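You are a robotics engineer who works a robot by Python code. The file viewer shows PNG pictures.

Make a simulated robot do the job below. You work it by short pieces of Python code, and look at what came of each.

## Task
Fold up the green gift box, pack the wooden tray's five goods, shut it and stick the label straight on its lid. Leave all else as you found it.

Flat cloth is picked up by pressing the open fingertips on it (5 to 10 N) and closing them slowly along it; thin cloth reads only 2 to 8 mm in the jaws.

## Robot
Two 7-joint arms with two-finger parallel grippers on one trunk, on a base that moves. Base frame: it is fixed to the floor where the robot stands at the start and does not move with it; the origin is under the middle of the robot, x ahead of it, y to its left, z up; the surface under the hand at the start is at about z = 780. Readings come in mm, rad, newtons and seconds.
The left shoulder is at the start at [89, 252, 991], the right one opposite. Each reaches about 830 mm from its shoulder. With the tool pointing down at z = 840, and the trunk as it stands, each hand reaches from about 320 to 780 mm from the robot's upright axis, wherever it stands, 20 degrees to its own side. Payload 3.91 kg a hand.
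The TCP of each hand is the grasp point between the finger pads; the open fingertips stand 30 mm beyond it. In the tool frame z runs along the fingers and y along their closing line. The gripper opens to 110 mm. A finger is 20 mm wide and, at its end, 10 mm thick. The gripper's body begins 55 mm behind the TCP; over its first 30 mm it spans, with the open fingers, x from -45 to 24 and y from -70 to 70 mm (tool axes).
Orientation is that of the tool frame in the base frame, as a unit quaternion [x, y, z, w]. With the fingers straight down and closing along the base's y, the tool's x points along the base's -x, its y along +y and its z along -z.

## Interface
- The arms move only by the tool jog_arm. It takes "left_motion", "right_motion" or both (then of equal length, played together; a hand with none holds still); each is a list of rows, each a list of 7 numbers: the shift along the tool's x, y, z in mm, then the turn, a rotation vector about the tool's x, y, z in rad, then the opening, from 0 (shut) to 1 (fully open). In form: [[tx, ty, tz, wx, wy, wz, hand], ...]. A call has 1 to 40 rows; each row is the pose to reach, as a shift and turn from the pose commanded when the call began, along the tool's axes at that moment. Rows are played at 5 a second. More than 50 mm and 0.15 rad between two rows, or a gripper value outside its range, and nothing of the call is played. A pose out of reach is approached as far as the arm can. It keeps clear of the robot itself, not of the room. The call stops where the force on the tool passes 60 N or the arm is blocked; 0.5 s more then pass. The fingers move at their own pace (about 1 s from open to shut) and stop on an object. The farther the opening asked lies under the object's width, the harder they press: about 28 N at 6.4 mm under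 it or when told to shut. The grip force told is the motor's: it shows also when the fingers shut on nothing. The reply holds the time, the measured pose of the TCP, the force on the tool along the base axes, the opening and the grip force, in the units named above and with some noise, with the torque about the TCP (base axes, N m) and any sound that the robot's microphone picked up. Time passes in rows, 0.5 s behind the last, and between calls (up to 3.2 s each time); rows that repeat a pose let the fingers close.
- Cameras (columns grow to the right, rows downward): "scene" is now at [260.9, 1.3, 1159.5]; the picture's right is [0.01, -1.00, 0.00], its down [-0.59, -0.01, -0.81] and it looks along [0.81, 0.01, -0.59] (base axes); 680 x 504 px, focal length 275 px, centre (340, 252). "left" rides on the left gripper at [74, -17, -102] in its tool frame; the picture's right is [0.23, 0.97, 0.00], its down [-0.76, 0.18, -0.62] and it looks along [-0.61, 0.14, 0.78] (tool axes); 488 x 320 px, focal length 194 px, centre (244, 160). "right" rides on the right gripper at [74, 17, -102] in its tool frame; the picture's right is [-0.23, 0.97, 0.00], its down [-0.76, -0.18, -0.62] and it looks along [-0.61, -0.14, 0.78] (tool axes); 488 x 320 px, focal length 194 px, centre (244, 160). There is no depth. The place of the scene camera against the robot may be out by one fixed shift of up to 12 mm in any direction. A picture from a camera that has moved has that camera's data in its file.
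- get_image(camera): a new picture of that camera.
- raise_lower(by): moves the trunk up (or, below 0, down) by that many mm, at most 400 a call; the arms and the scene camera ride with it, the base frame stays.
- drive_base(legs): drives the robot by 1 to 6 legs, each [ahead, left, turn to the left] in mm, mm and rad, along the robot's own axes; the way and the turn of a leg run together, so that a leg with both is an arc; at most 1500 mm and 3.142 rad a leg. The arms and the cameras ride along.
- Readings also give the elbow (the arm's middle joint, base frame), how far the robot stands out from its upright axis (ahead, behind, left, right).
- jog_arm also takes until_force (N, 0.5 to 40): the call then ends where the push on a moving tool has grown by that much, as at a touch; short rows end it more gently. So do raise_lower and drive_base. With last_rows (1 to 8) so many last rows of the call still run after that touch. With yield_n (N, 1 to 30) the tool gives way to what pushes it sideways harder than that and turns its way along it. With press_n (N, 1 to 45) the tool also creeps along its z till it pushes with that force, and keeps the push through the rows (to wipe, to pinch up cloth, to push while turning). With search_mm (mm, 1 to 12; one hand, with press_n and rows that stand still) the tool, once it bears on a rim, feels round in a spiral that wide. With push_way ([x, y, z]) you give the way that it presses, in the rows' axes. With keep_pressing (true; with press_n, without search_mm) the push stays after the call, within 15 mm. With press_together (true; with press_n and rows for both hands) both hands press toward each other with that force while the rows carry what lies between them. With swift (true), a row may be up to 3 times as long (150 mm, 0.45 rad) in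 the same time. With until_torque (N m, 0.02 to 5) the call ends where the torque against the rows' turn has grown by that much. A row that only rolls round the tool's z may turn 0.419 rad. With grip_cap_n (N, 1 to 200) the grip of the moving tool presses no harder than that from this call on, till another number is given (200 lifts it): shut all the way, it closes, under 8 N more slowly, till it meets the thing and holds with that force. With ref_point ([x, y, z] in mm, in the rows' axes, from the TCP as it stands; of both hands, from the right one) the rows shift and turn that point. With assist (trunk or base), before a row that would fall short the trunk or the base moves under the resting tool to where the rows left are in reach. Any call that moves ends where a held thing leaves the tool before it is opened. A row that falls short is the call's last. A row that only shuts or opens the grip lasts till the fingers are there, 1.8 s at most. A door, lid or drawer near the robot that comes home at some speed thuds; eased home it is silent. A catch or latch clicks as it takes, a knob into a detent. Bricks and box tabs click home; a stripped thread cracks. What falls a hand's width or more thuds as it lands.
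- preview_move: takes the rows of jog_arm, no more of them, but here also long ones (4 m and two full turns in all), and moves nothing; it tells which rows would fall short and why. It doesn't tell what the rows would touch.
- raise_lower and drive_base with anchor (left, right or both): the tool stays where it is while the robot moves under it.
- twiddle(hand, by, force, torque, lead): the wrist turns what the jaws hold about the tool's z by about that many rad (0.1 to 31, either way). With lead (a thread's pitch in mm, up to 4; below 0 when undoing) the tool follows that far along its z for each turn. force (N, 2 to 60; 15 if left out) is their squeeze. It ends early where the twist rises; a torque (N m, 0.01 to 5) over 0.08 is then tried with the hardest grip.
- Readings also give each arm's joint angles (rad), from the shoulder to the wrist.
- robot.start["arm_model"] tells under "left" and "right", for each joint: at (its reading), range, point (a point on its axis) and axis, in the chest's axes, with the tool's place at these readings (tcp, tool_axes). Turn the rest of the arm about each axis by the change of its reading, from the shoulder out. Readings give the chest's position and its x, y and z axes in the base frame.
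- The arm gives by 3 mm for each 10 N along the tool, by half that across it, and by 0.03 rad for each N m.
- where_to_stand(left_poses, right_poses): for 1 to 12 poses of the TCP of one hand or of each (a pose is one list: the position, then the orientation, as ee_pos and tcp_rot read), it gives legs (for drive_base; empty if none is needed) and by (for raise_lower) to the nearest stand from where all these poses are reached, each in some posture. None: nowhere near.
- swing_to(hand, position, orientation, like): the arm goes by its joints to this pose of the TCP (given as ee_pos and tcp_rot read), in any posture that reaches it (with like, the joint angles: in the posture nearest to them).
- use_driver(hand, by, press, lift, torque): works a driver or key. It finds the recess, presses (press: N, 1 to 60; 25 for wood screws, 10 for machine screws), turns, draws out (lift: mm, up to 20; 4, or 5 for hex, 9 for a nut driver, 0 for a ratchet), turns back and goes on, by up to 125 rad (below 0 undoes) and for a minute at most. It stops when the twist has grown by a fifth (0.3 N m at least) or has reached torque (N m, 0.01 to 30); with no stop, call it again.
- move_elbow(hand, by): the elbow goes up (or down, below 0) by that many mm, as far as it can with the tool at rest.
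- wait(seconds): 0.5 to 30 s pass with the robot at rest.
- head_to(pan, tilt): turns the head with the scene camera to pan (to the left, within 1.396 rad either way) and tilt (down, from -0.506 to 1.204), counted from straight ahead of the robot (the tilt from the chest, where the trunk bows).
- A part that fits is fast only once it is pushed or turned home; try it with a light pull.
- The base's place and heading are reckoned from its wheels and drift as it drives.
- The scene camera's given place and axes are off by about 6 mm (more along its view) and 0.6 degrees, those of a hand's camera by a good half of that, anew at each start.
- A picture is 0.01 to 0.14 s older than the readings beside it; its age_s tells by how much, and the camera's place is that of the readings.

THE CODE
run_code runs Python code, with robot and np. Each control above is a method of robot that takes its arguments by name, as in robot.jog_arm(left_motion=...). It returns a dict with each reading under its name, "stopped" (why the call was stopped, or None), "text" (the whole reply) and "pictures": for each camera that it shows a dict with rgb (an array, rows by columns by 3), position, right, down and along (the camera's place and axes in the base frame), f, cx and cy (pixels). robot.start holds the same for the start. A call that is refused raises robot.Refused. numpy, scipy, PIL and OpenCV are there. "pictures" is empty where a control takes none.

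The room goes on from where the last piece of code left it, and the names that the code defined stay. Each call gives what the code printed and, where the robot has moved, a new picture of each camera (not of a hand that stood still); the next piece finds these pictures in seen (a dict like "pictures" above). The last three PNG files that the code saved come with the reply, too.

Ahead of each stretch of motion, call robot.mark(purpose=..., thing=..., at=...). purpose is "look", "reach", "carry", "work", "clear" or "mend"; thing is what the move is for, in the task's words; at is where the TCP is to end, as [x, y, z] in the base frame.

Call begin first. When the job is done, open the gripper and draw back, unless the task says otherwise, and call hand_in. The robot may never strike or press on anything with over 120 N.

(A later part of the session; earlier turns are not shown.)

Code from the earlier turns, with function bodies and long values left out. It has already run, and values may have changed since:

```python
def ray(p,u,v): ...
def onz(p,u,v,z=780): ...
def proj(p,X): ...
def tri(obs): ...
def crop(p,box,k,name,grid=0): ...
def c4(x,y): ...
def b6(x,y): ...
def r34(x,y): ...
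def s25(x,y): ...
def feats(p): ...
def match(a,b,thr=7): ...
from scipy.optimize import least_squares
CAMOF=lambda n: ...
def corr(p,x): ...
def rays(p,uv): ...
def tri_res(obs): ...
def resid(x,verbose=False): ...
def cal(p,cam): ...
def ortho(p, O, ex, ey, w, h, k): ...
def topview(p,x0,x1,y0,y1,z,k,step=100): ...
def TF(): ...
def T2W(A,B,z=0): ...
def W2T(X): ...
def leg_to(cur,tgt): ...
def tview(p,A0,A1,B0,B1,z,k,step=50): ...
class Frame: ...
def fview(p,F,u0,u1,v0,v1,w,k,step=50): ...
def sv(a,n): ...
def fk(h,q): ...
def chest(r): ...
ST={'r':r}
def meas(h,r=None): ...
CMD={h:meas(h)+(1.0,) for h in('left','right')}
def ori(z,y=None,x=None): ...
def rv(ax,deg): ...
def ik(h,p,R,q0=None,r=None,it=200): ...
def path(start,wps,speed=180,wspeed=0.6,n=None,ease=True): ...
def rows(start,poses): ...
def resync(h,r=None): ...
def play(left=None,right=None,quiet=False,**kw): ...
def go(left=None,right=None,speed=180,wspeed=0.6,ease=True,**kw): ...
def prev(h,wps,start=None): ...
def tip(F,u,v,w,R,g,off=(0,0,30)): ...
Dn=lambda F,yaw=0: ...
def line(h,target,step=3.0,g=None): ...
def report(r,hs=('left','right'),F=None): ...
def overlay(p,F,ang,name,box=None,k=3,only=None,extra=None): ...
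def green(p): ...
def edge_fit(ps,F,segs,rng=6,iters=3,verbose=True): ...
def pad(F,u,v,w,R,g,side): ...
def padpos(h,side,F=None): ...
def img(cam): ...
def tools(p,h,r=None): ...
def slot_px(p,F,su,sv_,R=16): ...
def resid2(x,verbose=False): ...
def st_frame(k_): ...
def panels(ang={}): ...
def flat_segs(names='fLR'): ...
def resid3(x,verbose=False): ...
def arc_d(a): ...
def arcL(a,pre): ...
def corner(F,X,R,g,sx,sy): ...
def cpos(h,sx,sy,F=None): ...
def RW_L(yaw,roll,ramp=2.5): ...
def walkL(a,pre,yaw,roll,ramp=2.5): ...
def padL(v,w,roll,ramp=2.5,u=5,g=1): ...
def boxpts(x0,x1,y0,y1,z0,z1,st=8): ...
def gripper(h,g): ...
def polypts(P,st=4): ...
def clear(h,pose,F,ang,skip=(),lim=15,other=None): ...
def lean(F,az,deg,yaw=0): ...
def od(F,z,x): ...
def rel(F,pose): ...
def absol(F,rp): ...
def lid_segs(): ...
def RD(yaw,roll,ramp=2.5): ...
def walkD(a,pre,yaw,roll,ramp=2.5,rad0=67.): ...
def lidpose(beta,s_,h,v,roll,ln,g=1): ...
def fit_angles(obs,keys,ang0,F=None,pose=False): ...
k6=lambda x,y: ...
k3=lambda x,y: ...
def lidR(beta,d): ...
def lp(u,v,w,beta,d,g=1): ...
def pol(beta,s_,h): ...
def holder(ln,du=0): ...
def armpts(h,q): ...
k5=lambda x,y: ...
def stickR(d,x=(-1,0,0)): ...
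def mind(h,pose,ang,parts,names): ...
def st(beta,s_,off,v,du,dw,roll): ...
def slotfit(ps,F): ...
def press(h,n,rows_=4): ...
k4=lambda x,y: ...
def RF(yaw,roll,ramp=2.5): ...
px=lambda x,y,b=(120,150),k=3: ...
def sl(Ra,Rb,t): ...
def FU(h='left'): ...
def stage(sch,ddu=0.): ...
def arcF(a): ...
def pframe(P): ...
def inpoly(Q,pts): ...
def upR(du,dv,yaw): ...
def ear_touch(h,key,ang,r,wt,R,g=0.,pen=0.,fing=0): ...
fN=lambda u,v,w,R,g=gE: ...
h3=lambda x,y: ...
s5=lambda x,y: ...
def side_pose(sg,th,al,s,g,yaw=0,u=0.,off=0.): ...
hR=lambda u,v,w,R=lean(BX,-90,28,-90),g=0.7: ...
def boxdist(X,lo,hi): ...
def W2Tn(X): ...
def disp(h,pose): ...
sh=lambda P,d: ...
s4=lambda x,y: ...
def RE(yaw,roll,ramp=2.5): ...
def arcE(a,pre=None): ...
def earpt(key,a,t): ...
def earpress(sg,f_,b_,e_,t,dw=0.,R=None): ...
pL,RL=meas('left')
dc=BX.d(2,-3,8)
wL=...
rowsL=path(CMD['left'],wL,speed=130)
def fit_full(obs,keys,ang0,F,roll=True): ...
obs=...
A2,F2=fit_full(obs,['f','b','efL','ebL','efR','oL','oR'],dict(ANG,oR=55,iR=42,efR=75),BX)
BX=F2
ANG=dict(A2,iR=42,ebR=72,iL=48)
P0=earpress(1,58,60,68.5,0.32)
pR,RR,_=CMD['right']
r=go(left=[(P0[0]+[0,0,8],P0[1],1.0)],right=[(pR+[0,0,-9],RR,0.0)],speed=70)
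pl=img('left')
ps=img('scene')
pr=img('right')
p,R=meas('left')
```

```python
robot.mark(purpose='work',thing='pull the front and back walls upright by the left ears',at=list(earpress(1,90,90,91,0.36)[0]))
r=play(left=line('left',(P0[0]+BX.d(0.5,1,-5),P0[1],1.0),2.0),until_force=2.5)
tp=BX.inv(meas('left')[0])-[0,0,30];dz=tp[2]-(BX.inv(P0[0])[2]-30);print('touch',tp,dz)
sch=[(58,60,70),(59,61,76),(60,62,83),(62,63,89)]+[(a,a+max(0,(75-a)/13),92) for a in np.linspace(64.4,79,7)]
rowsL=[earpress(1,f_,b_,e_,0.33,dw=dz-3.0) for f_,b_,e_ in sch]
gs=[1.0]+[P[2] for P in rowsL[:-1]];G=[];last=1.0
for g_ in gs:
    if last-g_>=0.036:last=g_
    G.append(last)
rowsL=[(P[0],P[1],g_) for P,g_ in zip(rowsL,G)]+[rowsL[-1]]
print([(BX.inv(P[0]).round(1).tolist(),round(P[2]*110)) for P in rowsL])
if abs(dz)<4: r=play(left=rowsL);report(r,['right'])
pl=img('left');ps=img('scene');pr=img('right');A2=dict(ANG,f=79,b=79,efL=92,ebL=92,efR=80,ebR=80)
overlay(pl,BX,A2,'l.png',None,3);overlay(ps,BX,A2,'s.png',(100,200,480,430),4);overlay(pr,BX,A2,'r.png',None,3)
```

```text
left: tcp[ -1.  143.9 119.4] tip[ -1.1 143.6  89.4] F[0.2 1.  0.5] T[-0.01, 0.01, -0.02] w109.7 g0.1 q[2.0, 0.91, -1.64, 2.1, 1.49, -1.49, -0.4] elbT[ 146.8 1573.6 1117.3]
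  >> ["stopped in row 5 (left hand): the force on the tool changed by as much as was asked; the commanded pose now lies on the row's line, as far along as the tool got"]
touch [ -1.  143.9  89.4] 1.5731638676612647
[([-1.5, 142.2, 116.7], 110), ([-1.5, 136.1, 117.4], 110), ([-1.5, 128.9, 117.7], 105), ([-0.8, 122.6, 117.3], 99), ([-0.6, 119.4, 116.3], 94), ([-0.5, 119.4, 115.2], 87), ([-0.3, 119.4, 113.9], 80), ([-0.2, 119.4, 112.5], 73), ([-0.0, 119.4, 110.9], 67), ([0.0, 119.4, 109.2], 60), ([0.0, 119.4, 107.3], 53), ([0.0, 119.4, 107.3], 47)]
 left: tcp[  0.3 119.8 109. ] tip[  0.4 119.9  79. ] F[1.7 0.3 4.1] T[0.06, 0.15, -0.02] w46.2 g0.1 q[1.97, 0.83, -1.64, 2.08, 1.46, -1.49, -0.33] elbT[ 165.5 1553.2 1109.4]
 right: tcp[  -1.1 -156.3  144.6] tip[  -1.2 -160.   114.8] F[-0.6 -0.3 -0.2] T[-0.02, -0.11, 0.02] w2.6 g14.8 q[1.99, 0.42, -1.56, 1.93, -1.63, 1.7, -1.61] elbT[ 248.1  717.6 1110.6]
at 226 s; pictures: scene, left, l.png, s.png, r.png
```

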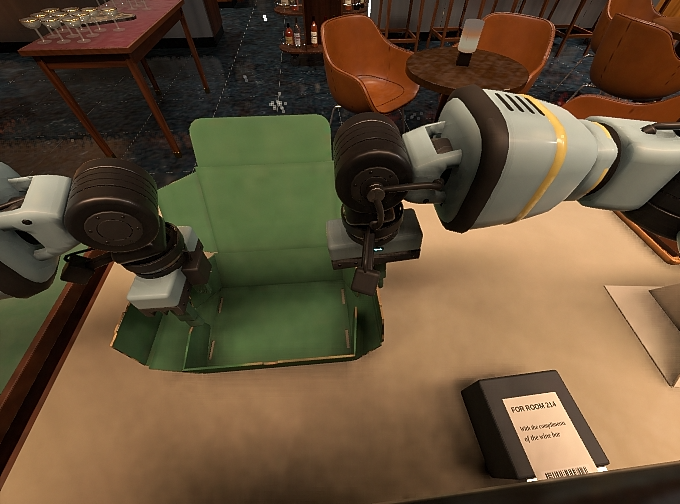

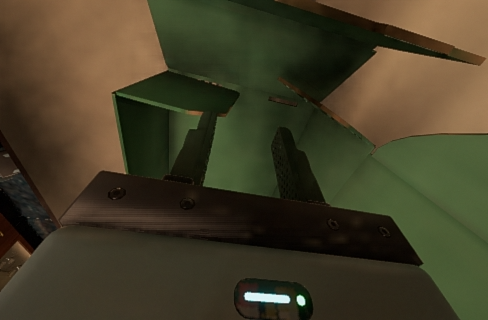

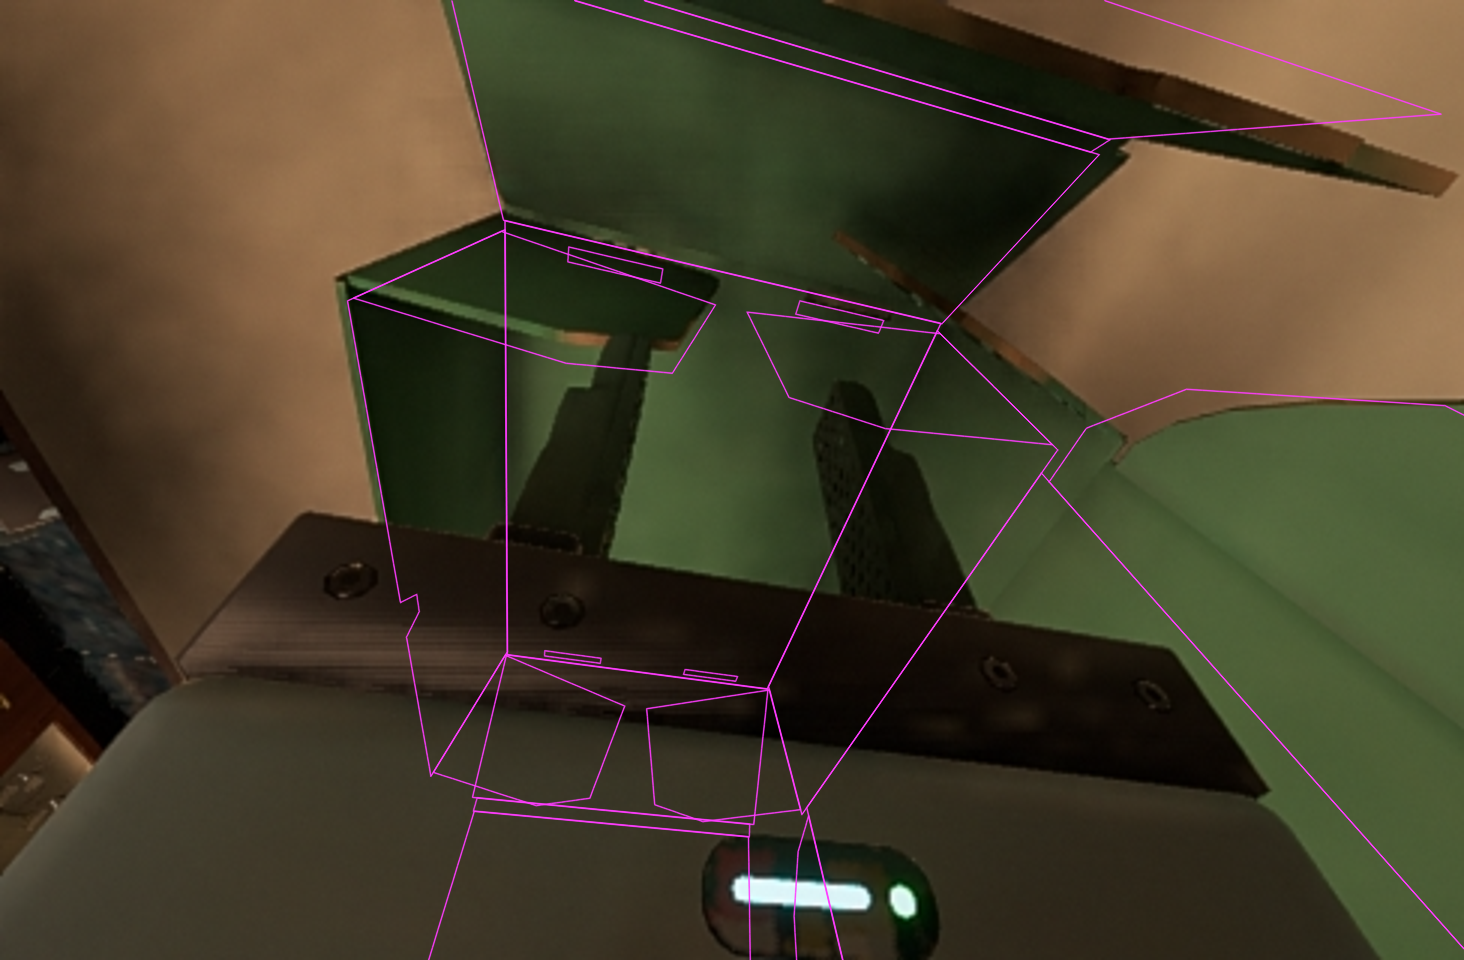

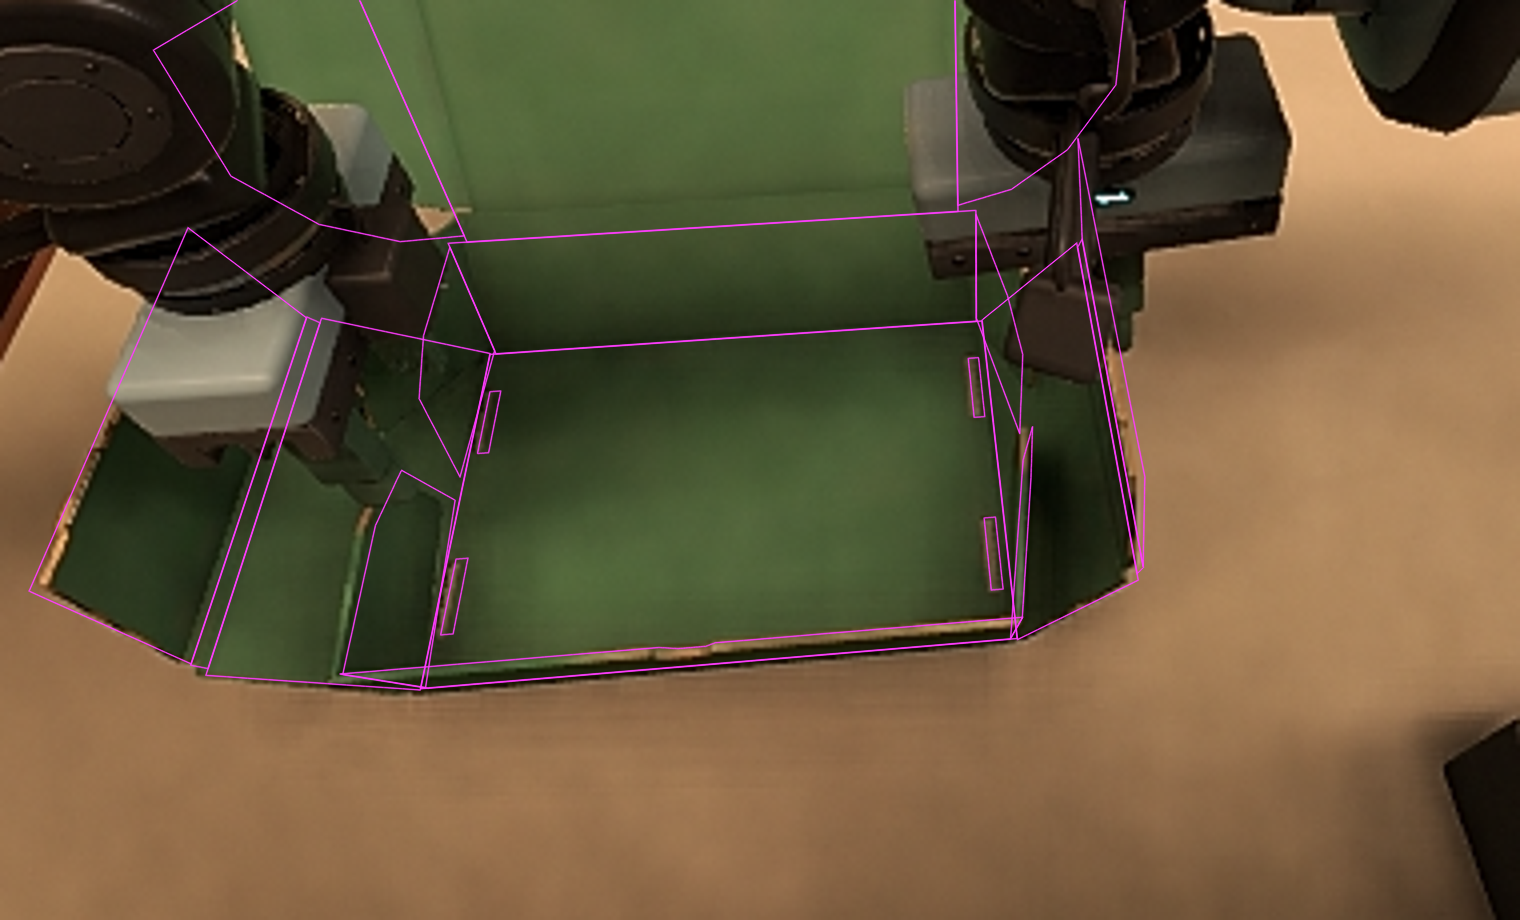

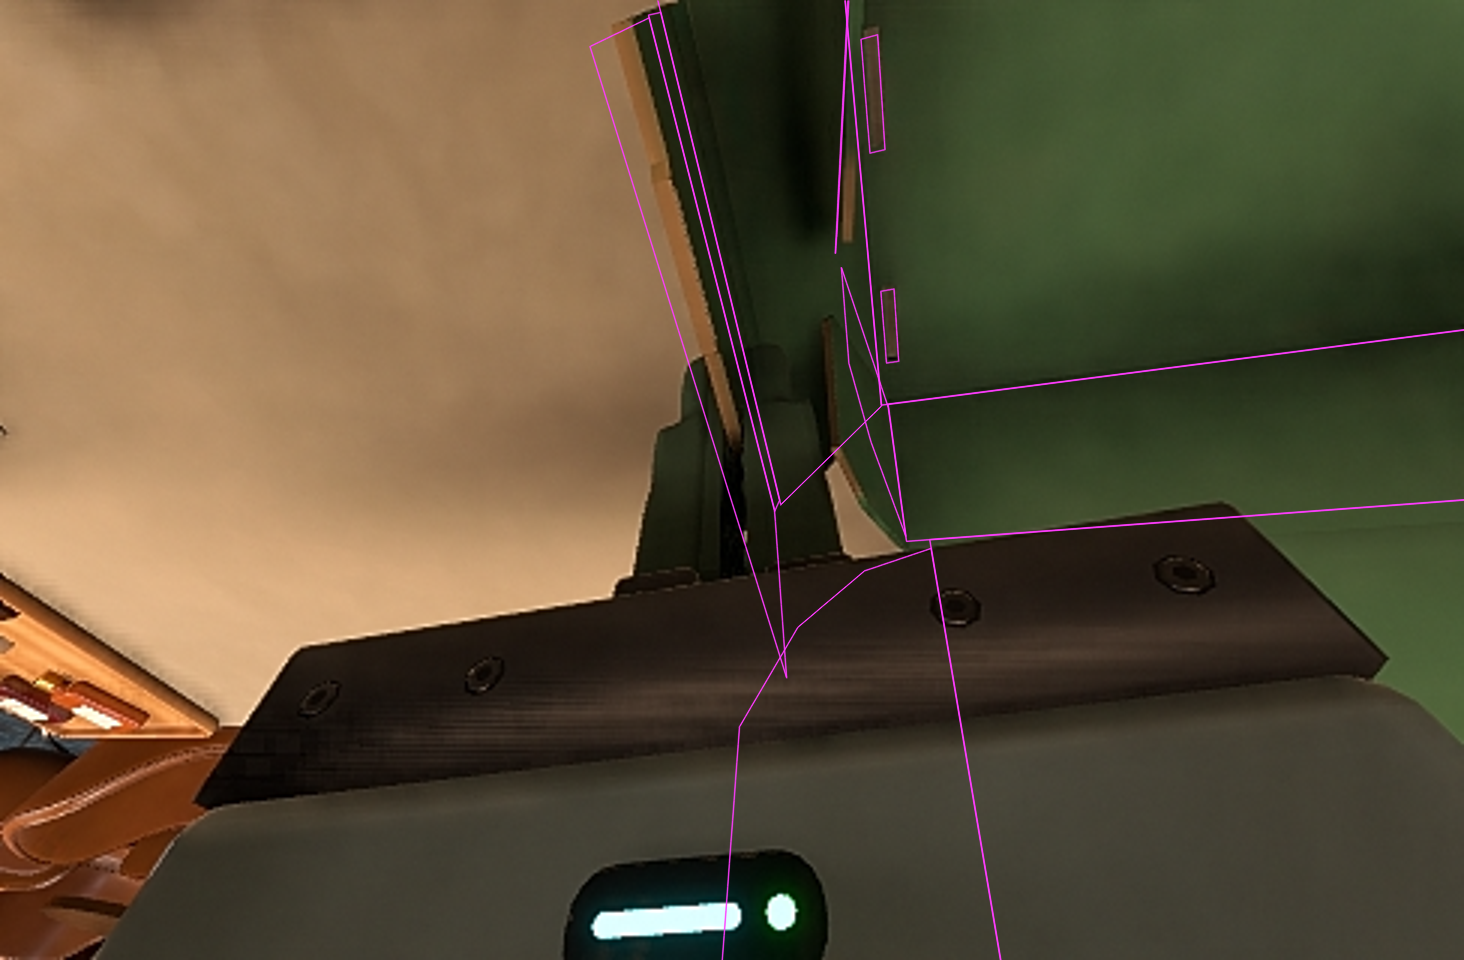

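```python
P0=earpress(1,60,60,69,0.32)
robot.mark(purpose='mend',thing='left ears, to pull the front and back walls upright',at=list(P0[0]))
wL=[tip(BX,0,121,90,P0[1],0.62),tip(BX,0,130,97,P0[1],0.9),tip(BX,0.5,143,95,P0[1],1.0)]
r=go(left=wL,speed=45)
pl=img('left');ps=img('scene');p,R=meas('left')
overlay(pl,BX,ANG,'l.png',None,3,extra=[p+R@np.array([sx*9.5,sy*55,30.]) for sx in(-1,1) for sy in(-1,1)]);overlay(ps,BX,ANG,'s.png',(100,200,480,430),4)
```

```text
left: tcp[  1.1 143.4 125.7] tip[  1.2 143.4  95.7] F[-0.2  0.1  0.8] T[0.01, -0.03, 0.0] w110.0 g0.1 q[1.99, 0.9, -1.61, 2.1, 1.49, -1.52, -0.39] elbT[ 149.7 1572.4 1118.7]
at 227 s; pictures: scene, left, l.png, s.png
```

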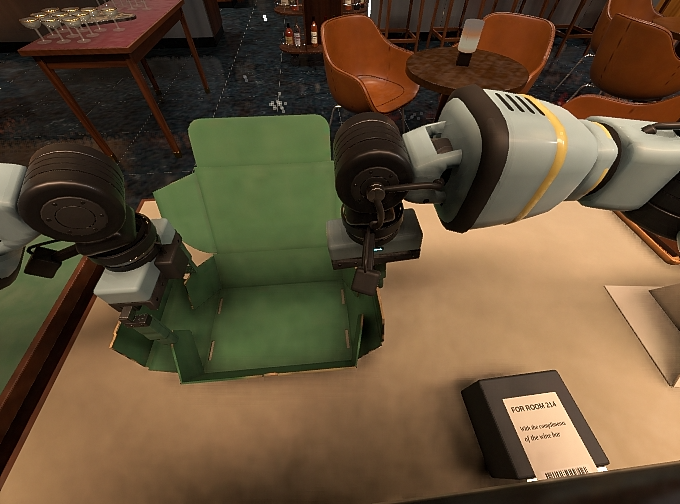

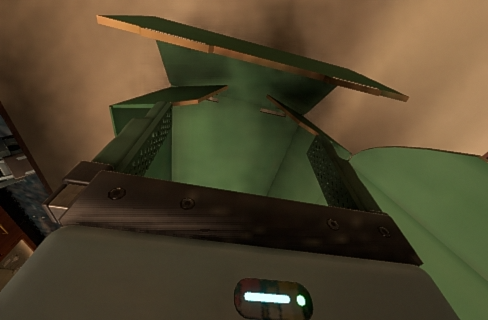

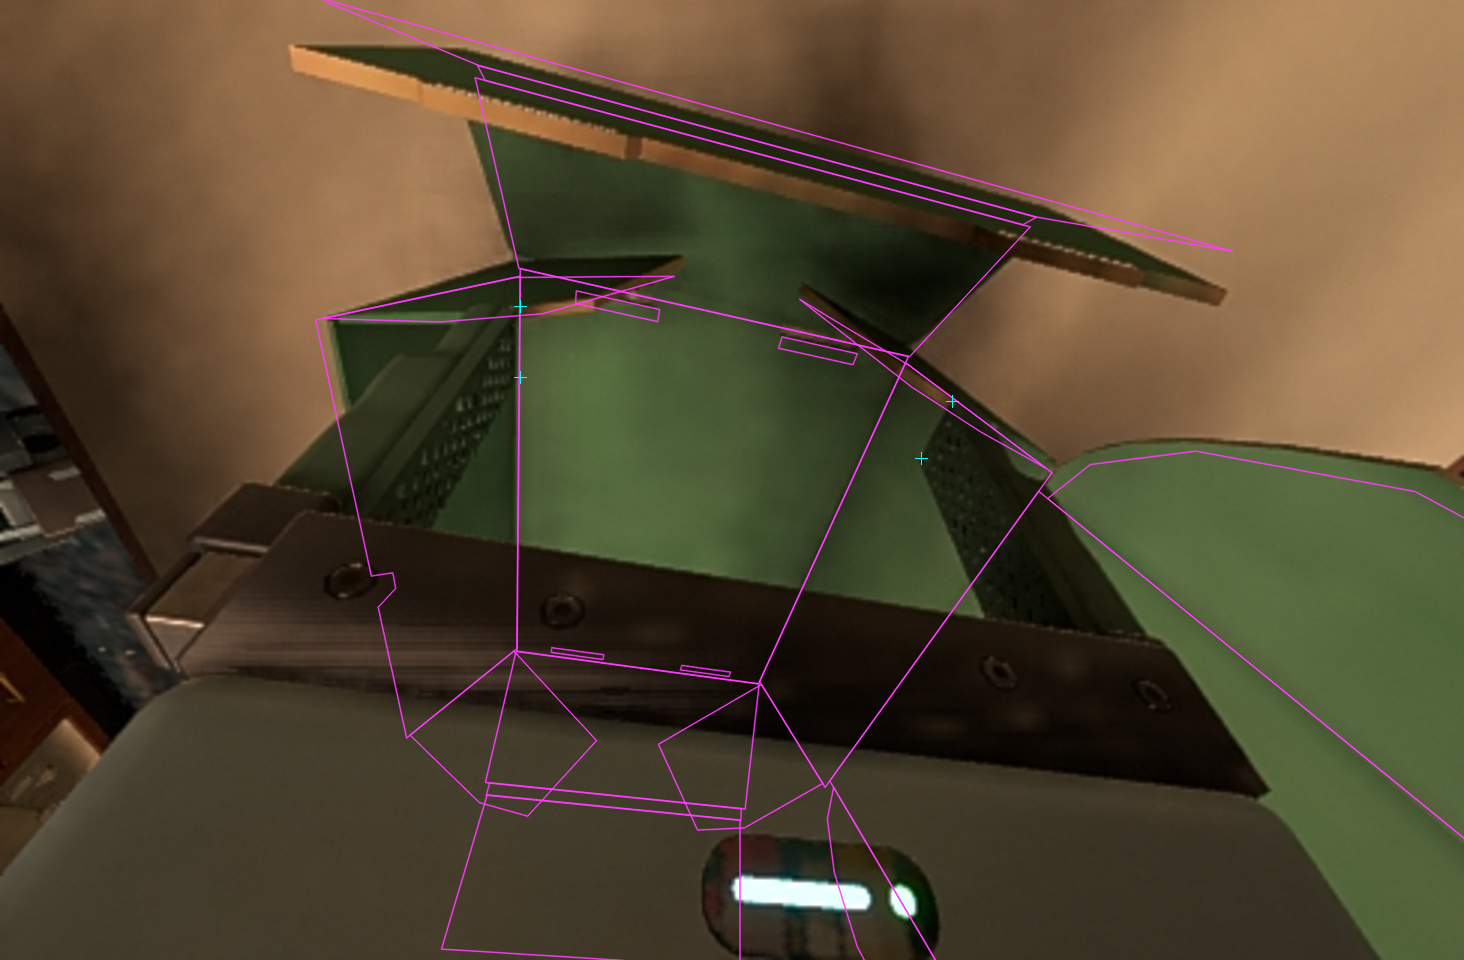

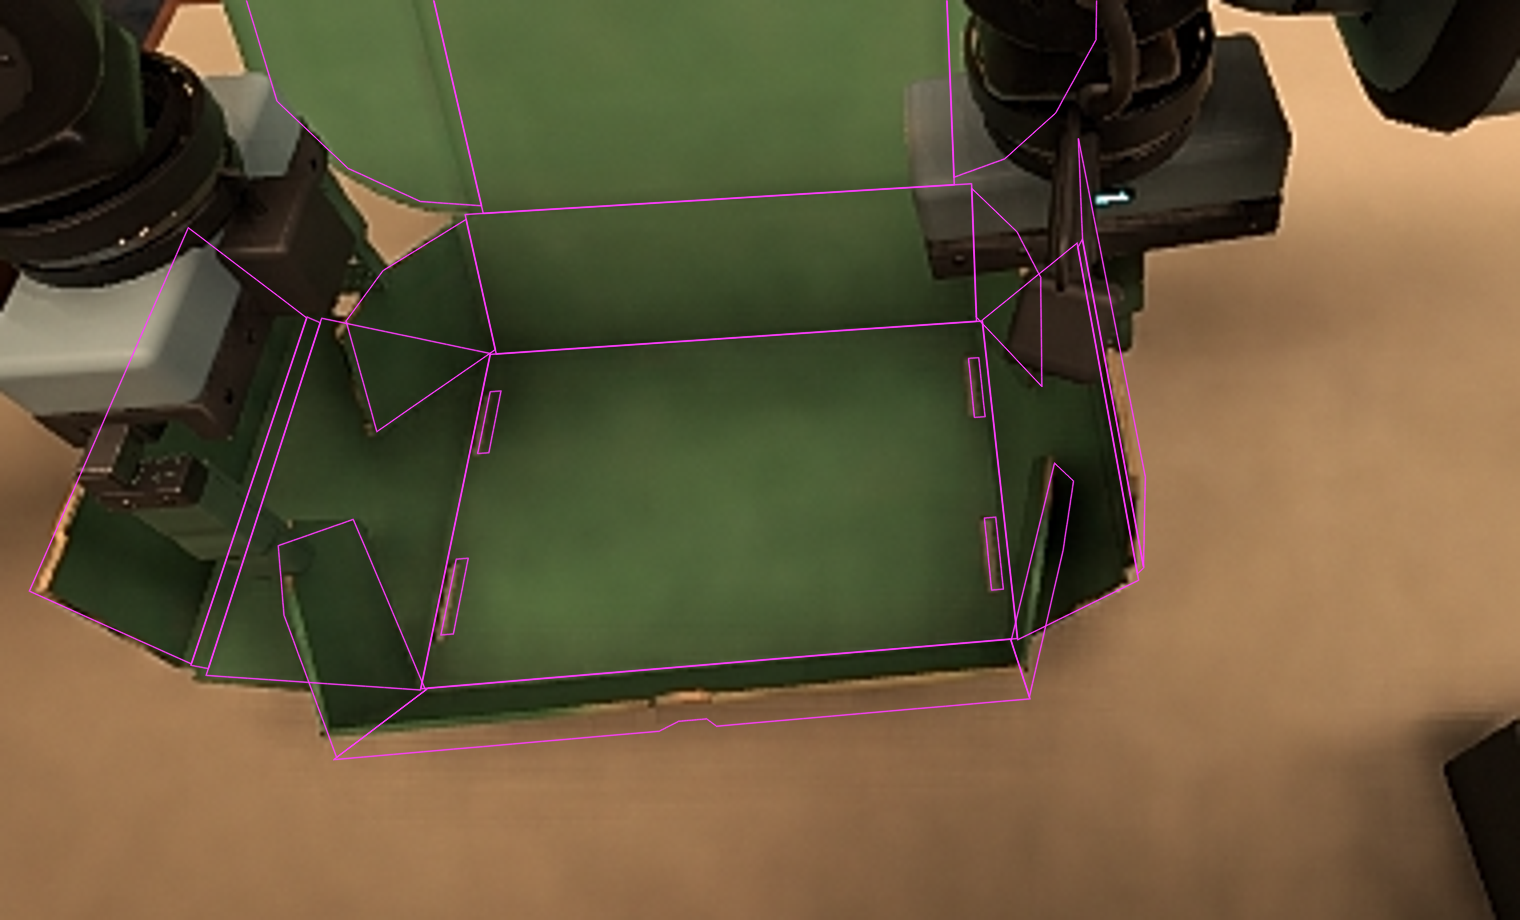

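```python
tilt=0.6
RL0=rv(BX.d(0,1,0),tilt)@Dn(BX,-90)
robot.mark(purpose='work',thing='pull the front and back walls upright by the left ears',at=list(earpress(1,90,90,91,0.36)[0]))
r=play(left=line('left',tip(BX,1,143,81.5,RL0,1.0),3.6))
def share(half):
    F=FU('left');T=BX.R.T@np.array(ST['r']['left_torque']);d=(-0.03*F[0]-T[1])/(half/1000)
    print('  far, near:',round((F[2]+d)/2,1),round((F[2]-d)/2,1));return (F[2]+d)/2,(F[2]-d)/2
share(60);report(r,['right'])
pl=img('left');p,R=meas('left')
overlay(pl,BX,dict(ANG,f=64),'l.png',(80,60,400,220),4.5,extra=[p+R@np.array([sx*9.5,sy*55,30.]) for sx in(-1,1) for sy in(-1,1)])
```

```text
left: tcp[  0.2 143.3 117.7] tip[  0.4 143.4  87.7] F[-1.6  1.2 10.6] T[0.12, -0.27, 0.04] w109.4 g0.1 q[1.97, 0.9, -1.62, 2.09, 1.47, -1.5, -0.39] elbT[ 149.  1569.5 1110. ]
  far, near: 8.0 2.6
 right: tcp[  -2.7 -156.7  145.1] tip[  -2.7 -160.4  115.3] F[ 0.3 -0.5  0.4] T[0.01, 0.15, 0.01] w2.6 g14.9 q[1.99, 0.42, -1.56, 1.93, -1.63, 1.7, -1.61] elbT[ 248.1  717.6 1110.6]
at 229 s; pictures: scene, left, l.png
```

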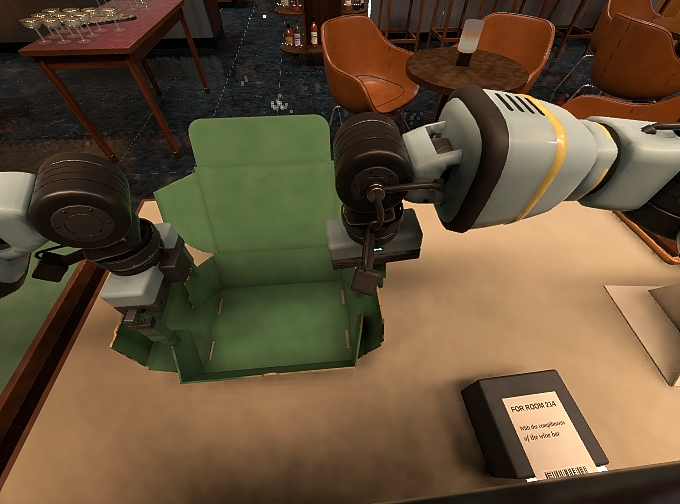

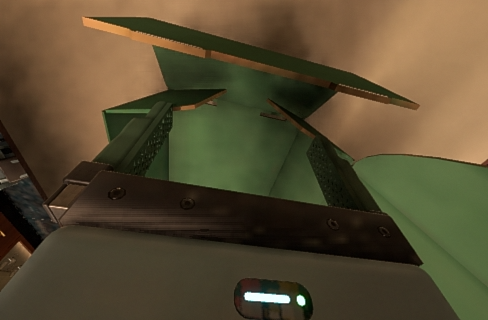

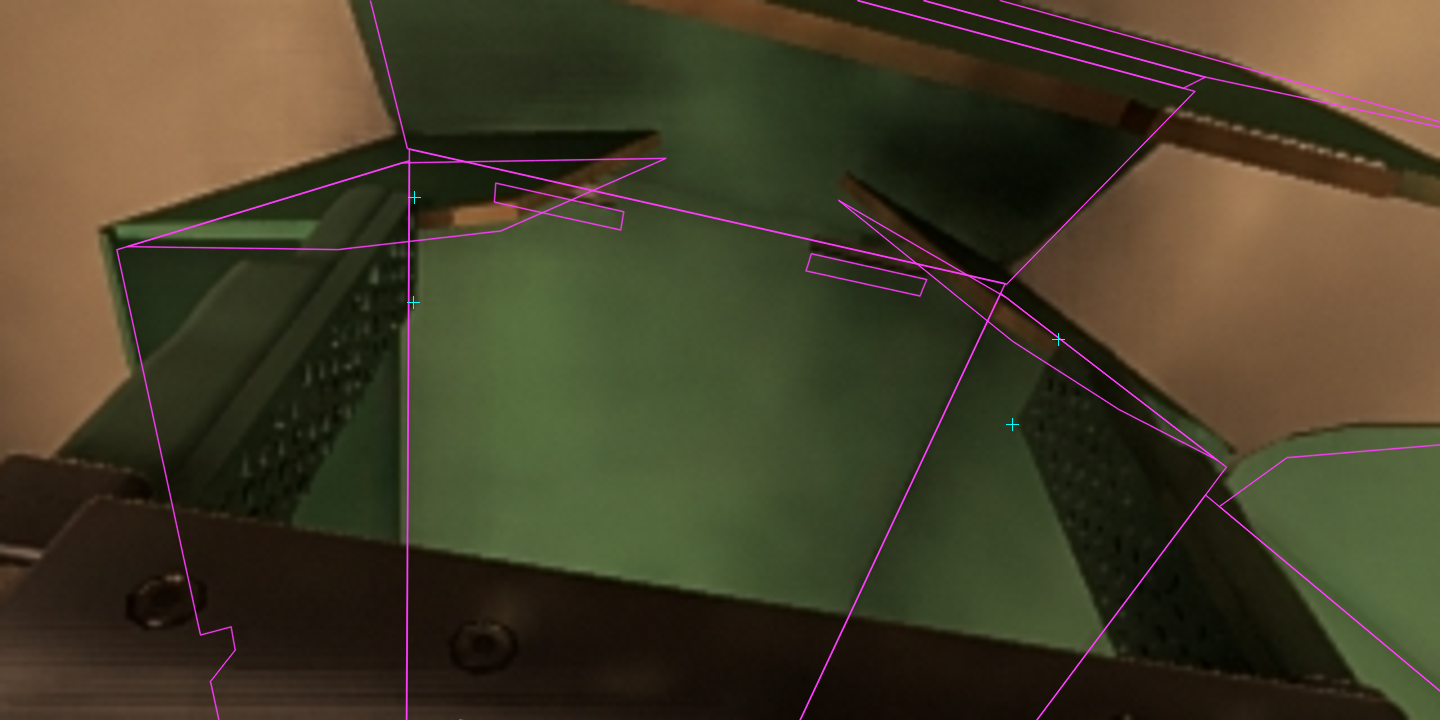

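```python
def earpress2(f_,b_,ef,eb,tf=0.05,tb=0.25,dw=-8.5,dt=0.,dv=1.0):
    a=dict(f=f_,b=b_,efL=ef,ebL=eb);A_=earpt('efL',a,tf);B_=earpt('ebL',a,tb);X=(A_+B_)/2;d=B_-A_
    R=rv(BX.d(0,1,0),np.degrees(np.arctan2(-d[2],d[0]))+dt)@Dn(BX,-90)
    return tip(BX,X[0],X[1]+dv,X[2]+dw,R,float(np.clip((d[0]-20)/110,0,1)))
def lagged(rows_,g0):
    gs=[g0]+[P[2] for P in rows_];out=[];last=g0
    for P,g_ in zip(rows_+[rows_[-1]],gs):
        if abs(last-g_)>=0.034:last=g_
        out.append((P[0],P[1],last))
    return out
for x in[(65,60,70,68),(66,61,80,79),(70,68,91,91),(78,78,91,91),(91,91,91,91)]:
    P=earpress2(*x);print(x,BX.inv(P[0]),round(P[2]*110),np.round(BX.R.T@P[1][:,2],3).tolist())
print(BX.inv(CMD['left'][0]))
```

```text
(65, 60, 70, 68) [  1.3 142.6 108.6] 110 [0.006, -0.0, -1.0]
(66, 61, 80, 79) [  0.8 132.7 109.6] 103 [0.012, 0.0, -1.0]
(70, 68, 91, 91) [ -1.3 121.5 107.7] 84 [0.003, 0.0, -1.0]
(78, 78, 91, 91) [ -2.1 121.5 102.3] 59 [-0.018, -0.0, -1.0]
(91, 91, 91, 91) [ -0.7 121.5  91.1] 25 [-0.057, -0.0, -0.998]
[  1.3 143.  111.5]
at 229 s; pictures: none, as the robot has not moved
```

```python
sch=[(65,60,71,70),(65.5,60.5,77,76),(66,61.5,83,82),(67,63,89,88),(68.3,65.5,91,91),(70,68,91,91),(72,70.5,91,91),(74,73,91,91),(76,75.5,91,91),(78,78,91,91)]
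rowsL=lagged([earpress2(*x,dt=0.5) for x in sch],1.0)
r=play(left=rowsL);share(34);report(r,['right'])
pl=img('left');ps=img('scene');pr=img('right');A2=dict(ANG,f=78,b=78,efL=91,ebL=91,efR=80,ebR=80);p,R=meas('left')
overlay(pl,BX,A2,'l.png',None,3);overlay(ps,BX,A2,'s.png',(100,100,480,430),3.5);overlay(pr,BX,A2,'r.png',None,3)
```

```text
left: tcp[ -2.6 120.5 108.4] tip[ -3.1 120.7  78.4] F[-1.6 -0.4 14.1] T[0.04, -0.06, 0.02] w58.2 g0.1 q[1.99, 0.84, -1.65, 2.08, 1.49, -1.49, -0.34] elbT[ 166.8 1555.5 1108.6]
  far, near: 8.7 5.4
 right: tcp[  -3.  -157.   145.1] tip[  -3.1 -160.7  115.3] F[-0.3  0.  -1. ] T[0.06, 0.08, -0.01] w2.6 g14.2 q[2.0, 0.42, -1.55, 1.93, -1.62, 1.71, -1.61] elbT[ 245.2  717.  1112.4]
at 231 s; pictures: scene, left, l.png, s.png, r.png
```

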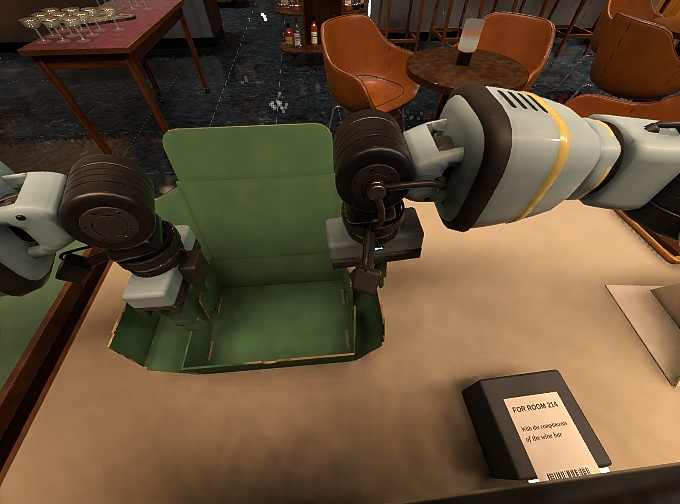

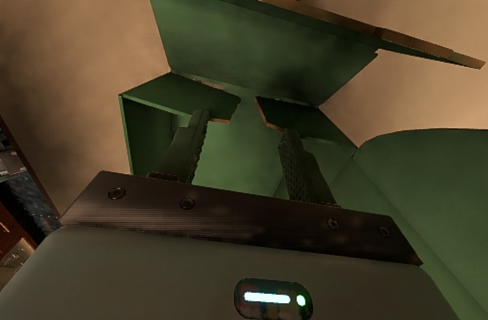

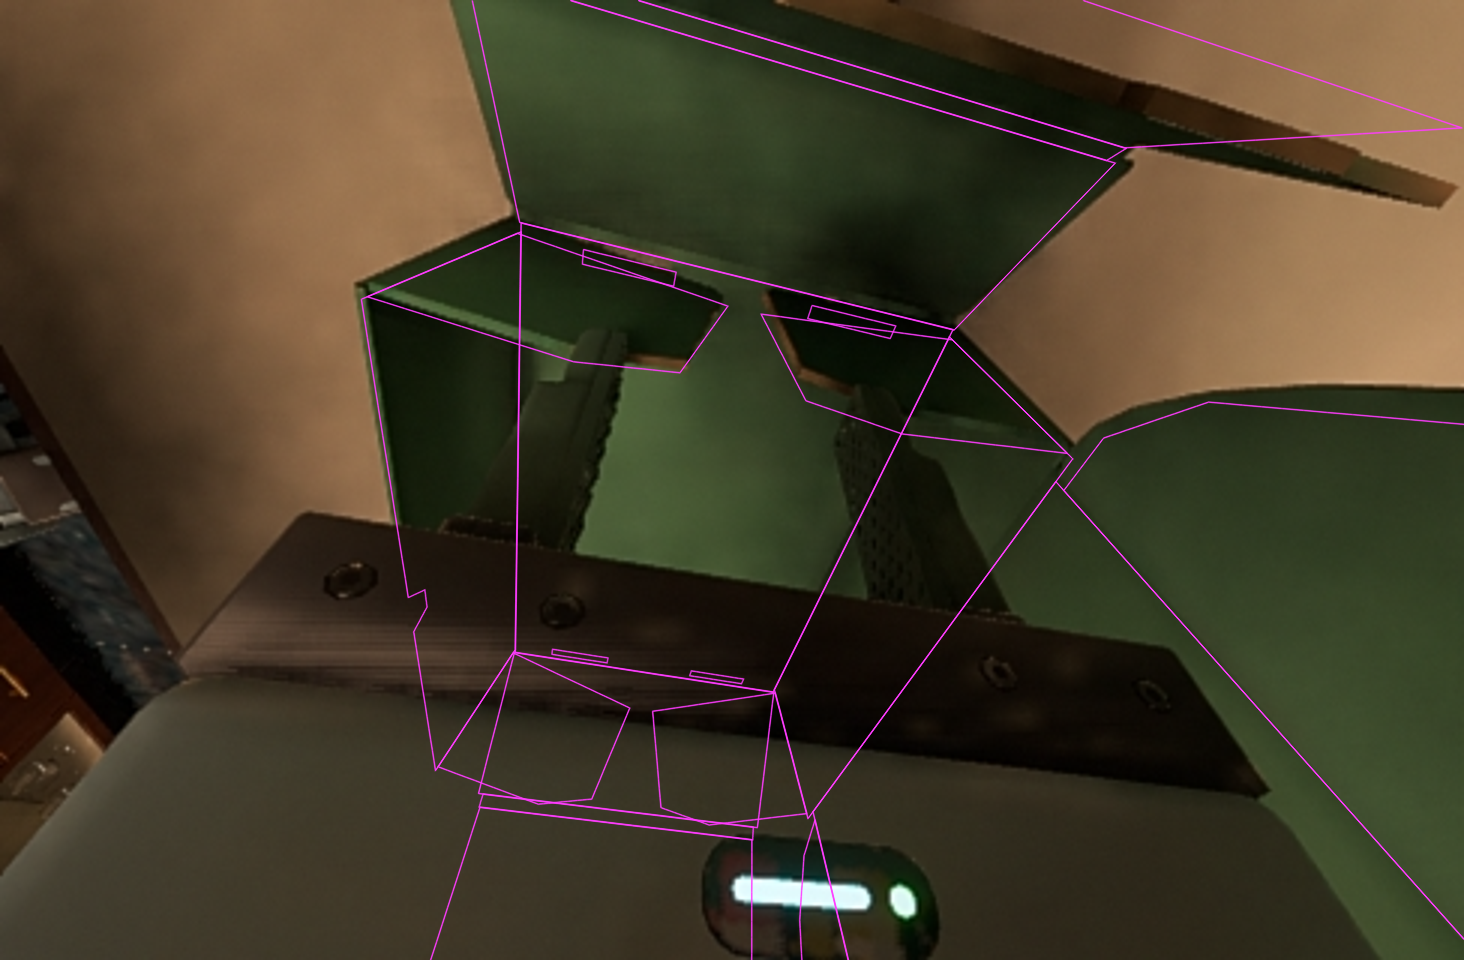

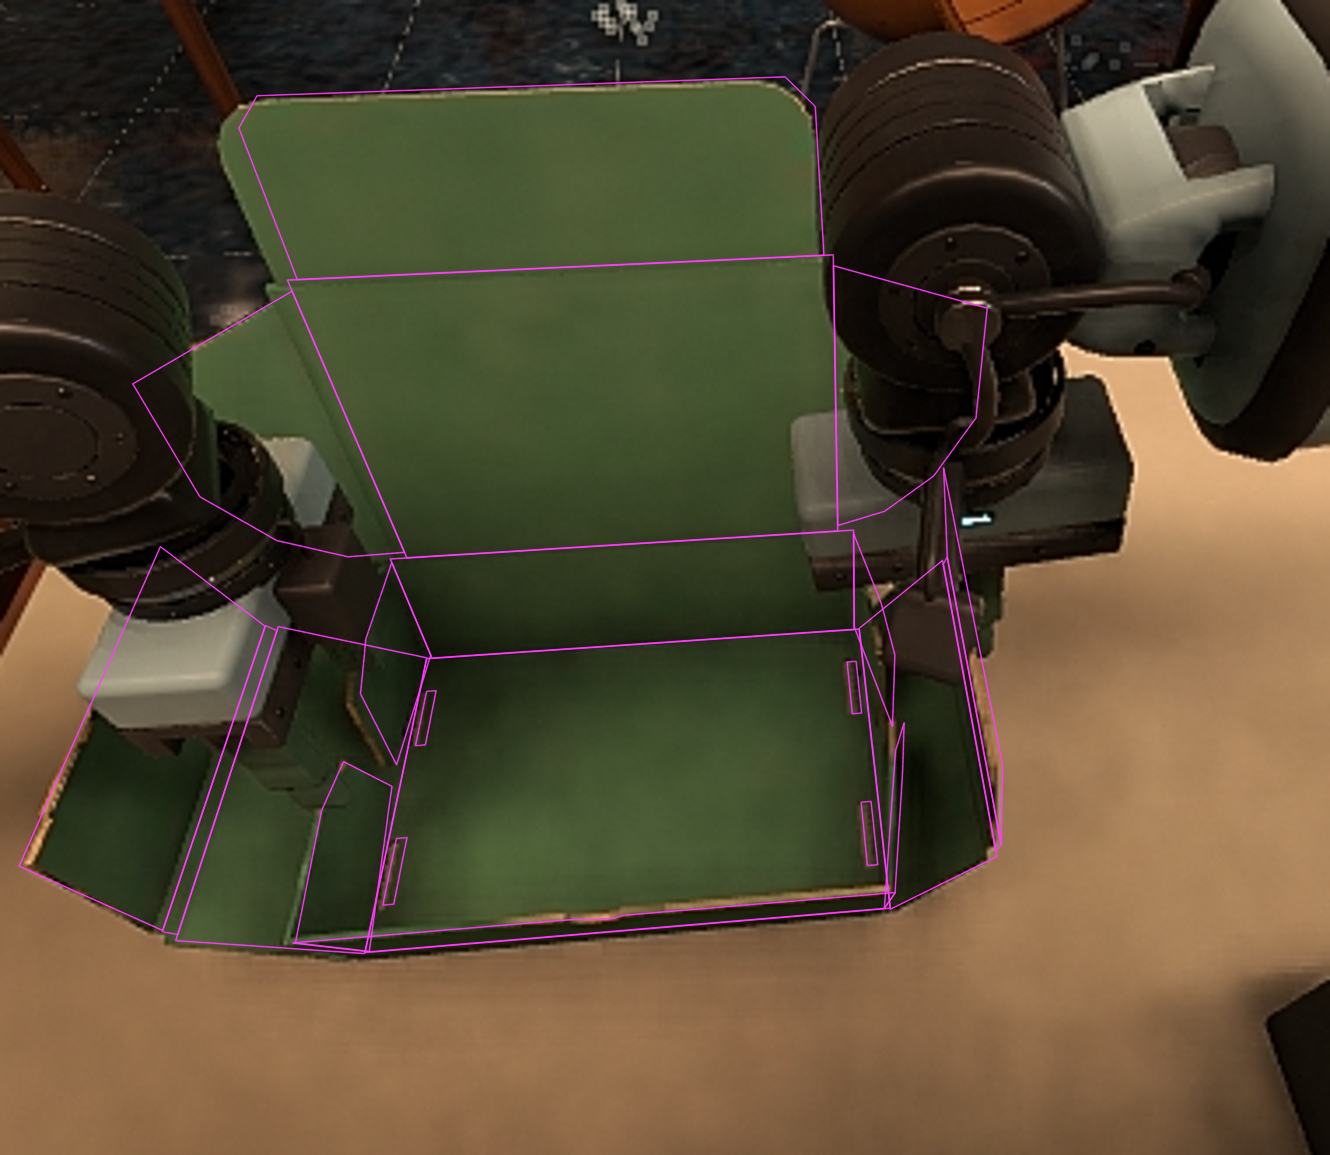

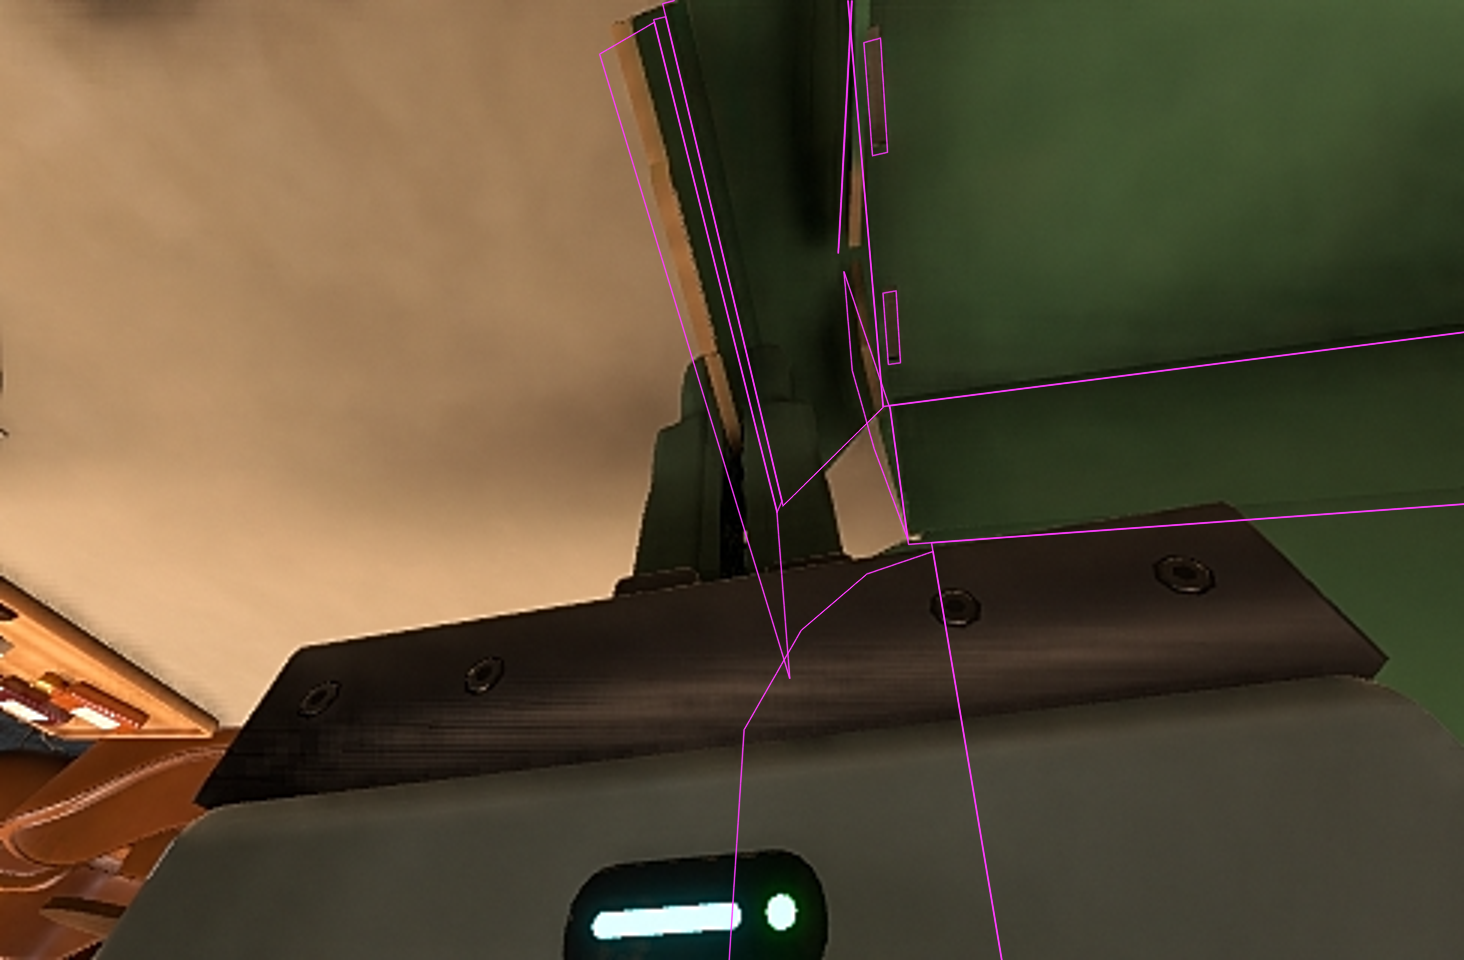

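```python
sch=[(80,80,92,92),(82,82,93,93),(84,84,93,93),(86,86,93,93),(88,88,93,93),(90,90,93,93)]
rowsL=lagged([earpress2(*x,dt=0.5,dw=-9-0.3*i) for i,x in enumerate(sch)],CMD['left'][2])
r=play(left=rowsL);share(19);report(r,['right'])
pl=img('left');ps=img('scene');pr=img('right');A2=dict(ANG,f=90,b=90,efL=91,ebL=91,efR=88,ebR=88);p,R=meas('left')
overlay(pl,BX,A2,'l.png',None,3);overlay(ps,BX,A2,'s.png',(100,100,480,430),3.5);overlay(pr,BX,A2,'r.png',None,3)
```

```text
left: tcp[ -0.1 119.3 100.5] tip[ -1.4 119.5  70.5] F[ 1.1  0.7 22.7] T[0.1, -0.41, 0.01] w27.8 g0.0 q[1.97, 0.82, -1.65, 2.04, 1.49, -1.49, -0.35] elbT[ 171.5 1551.7 1105.2]
  far, near: 21.2 1.5
 right: tcp[  -3.  -157.1  144.8] tip[  -3.1 -160.7  115. ] F[-0.1 -0.2 -0.3] T[0.07, -0.03, 0.03] w2.6 g14.4 q[2.0, 0.42, -1.55, 1.93, -1.62, 1.71, -1.61] elbT[ 244.1  716.  1111.1]
at 232 s; pictures: scene, left, l.png, s.png, r.png
```

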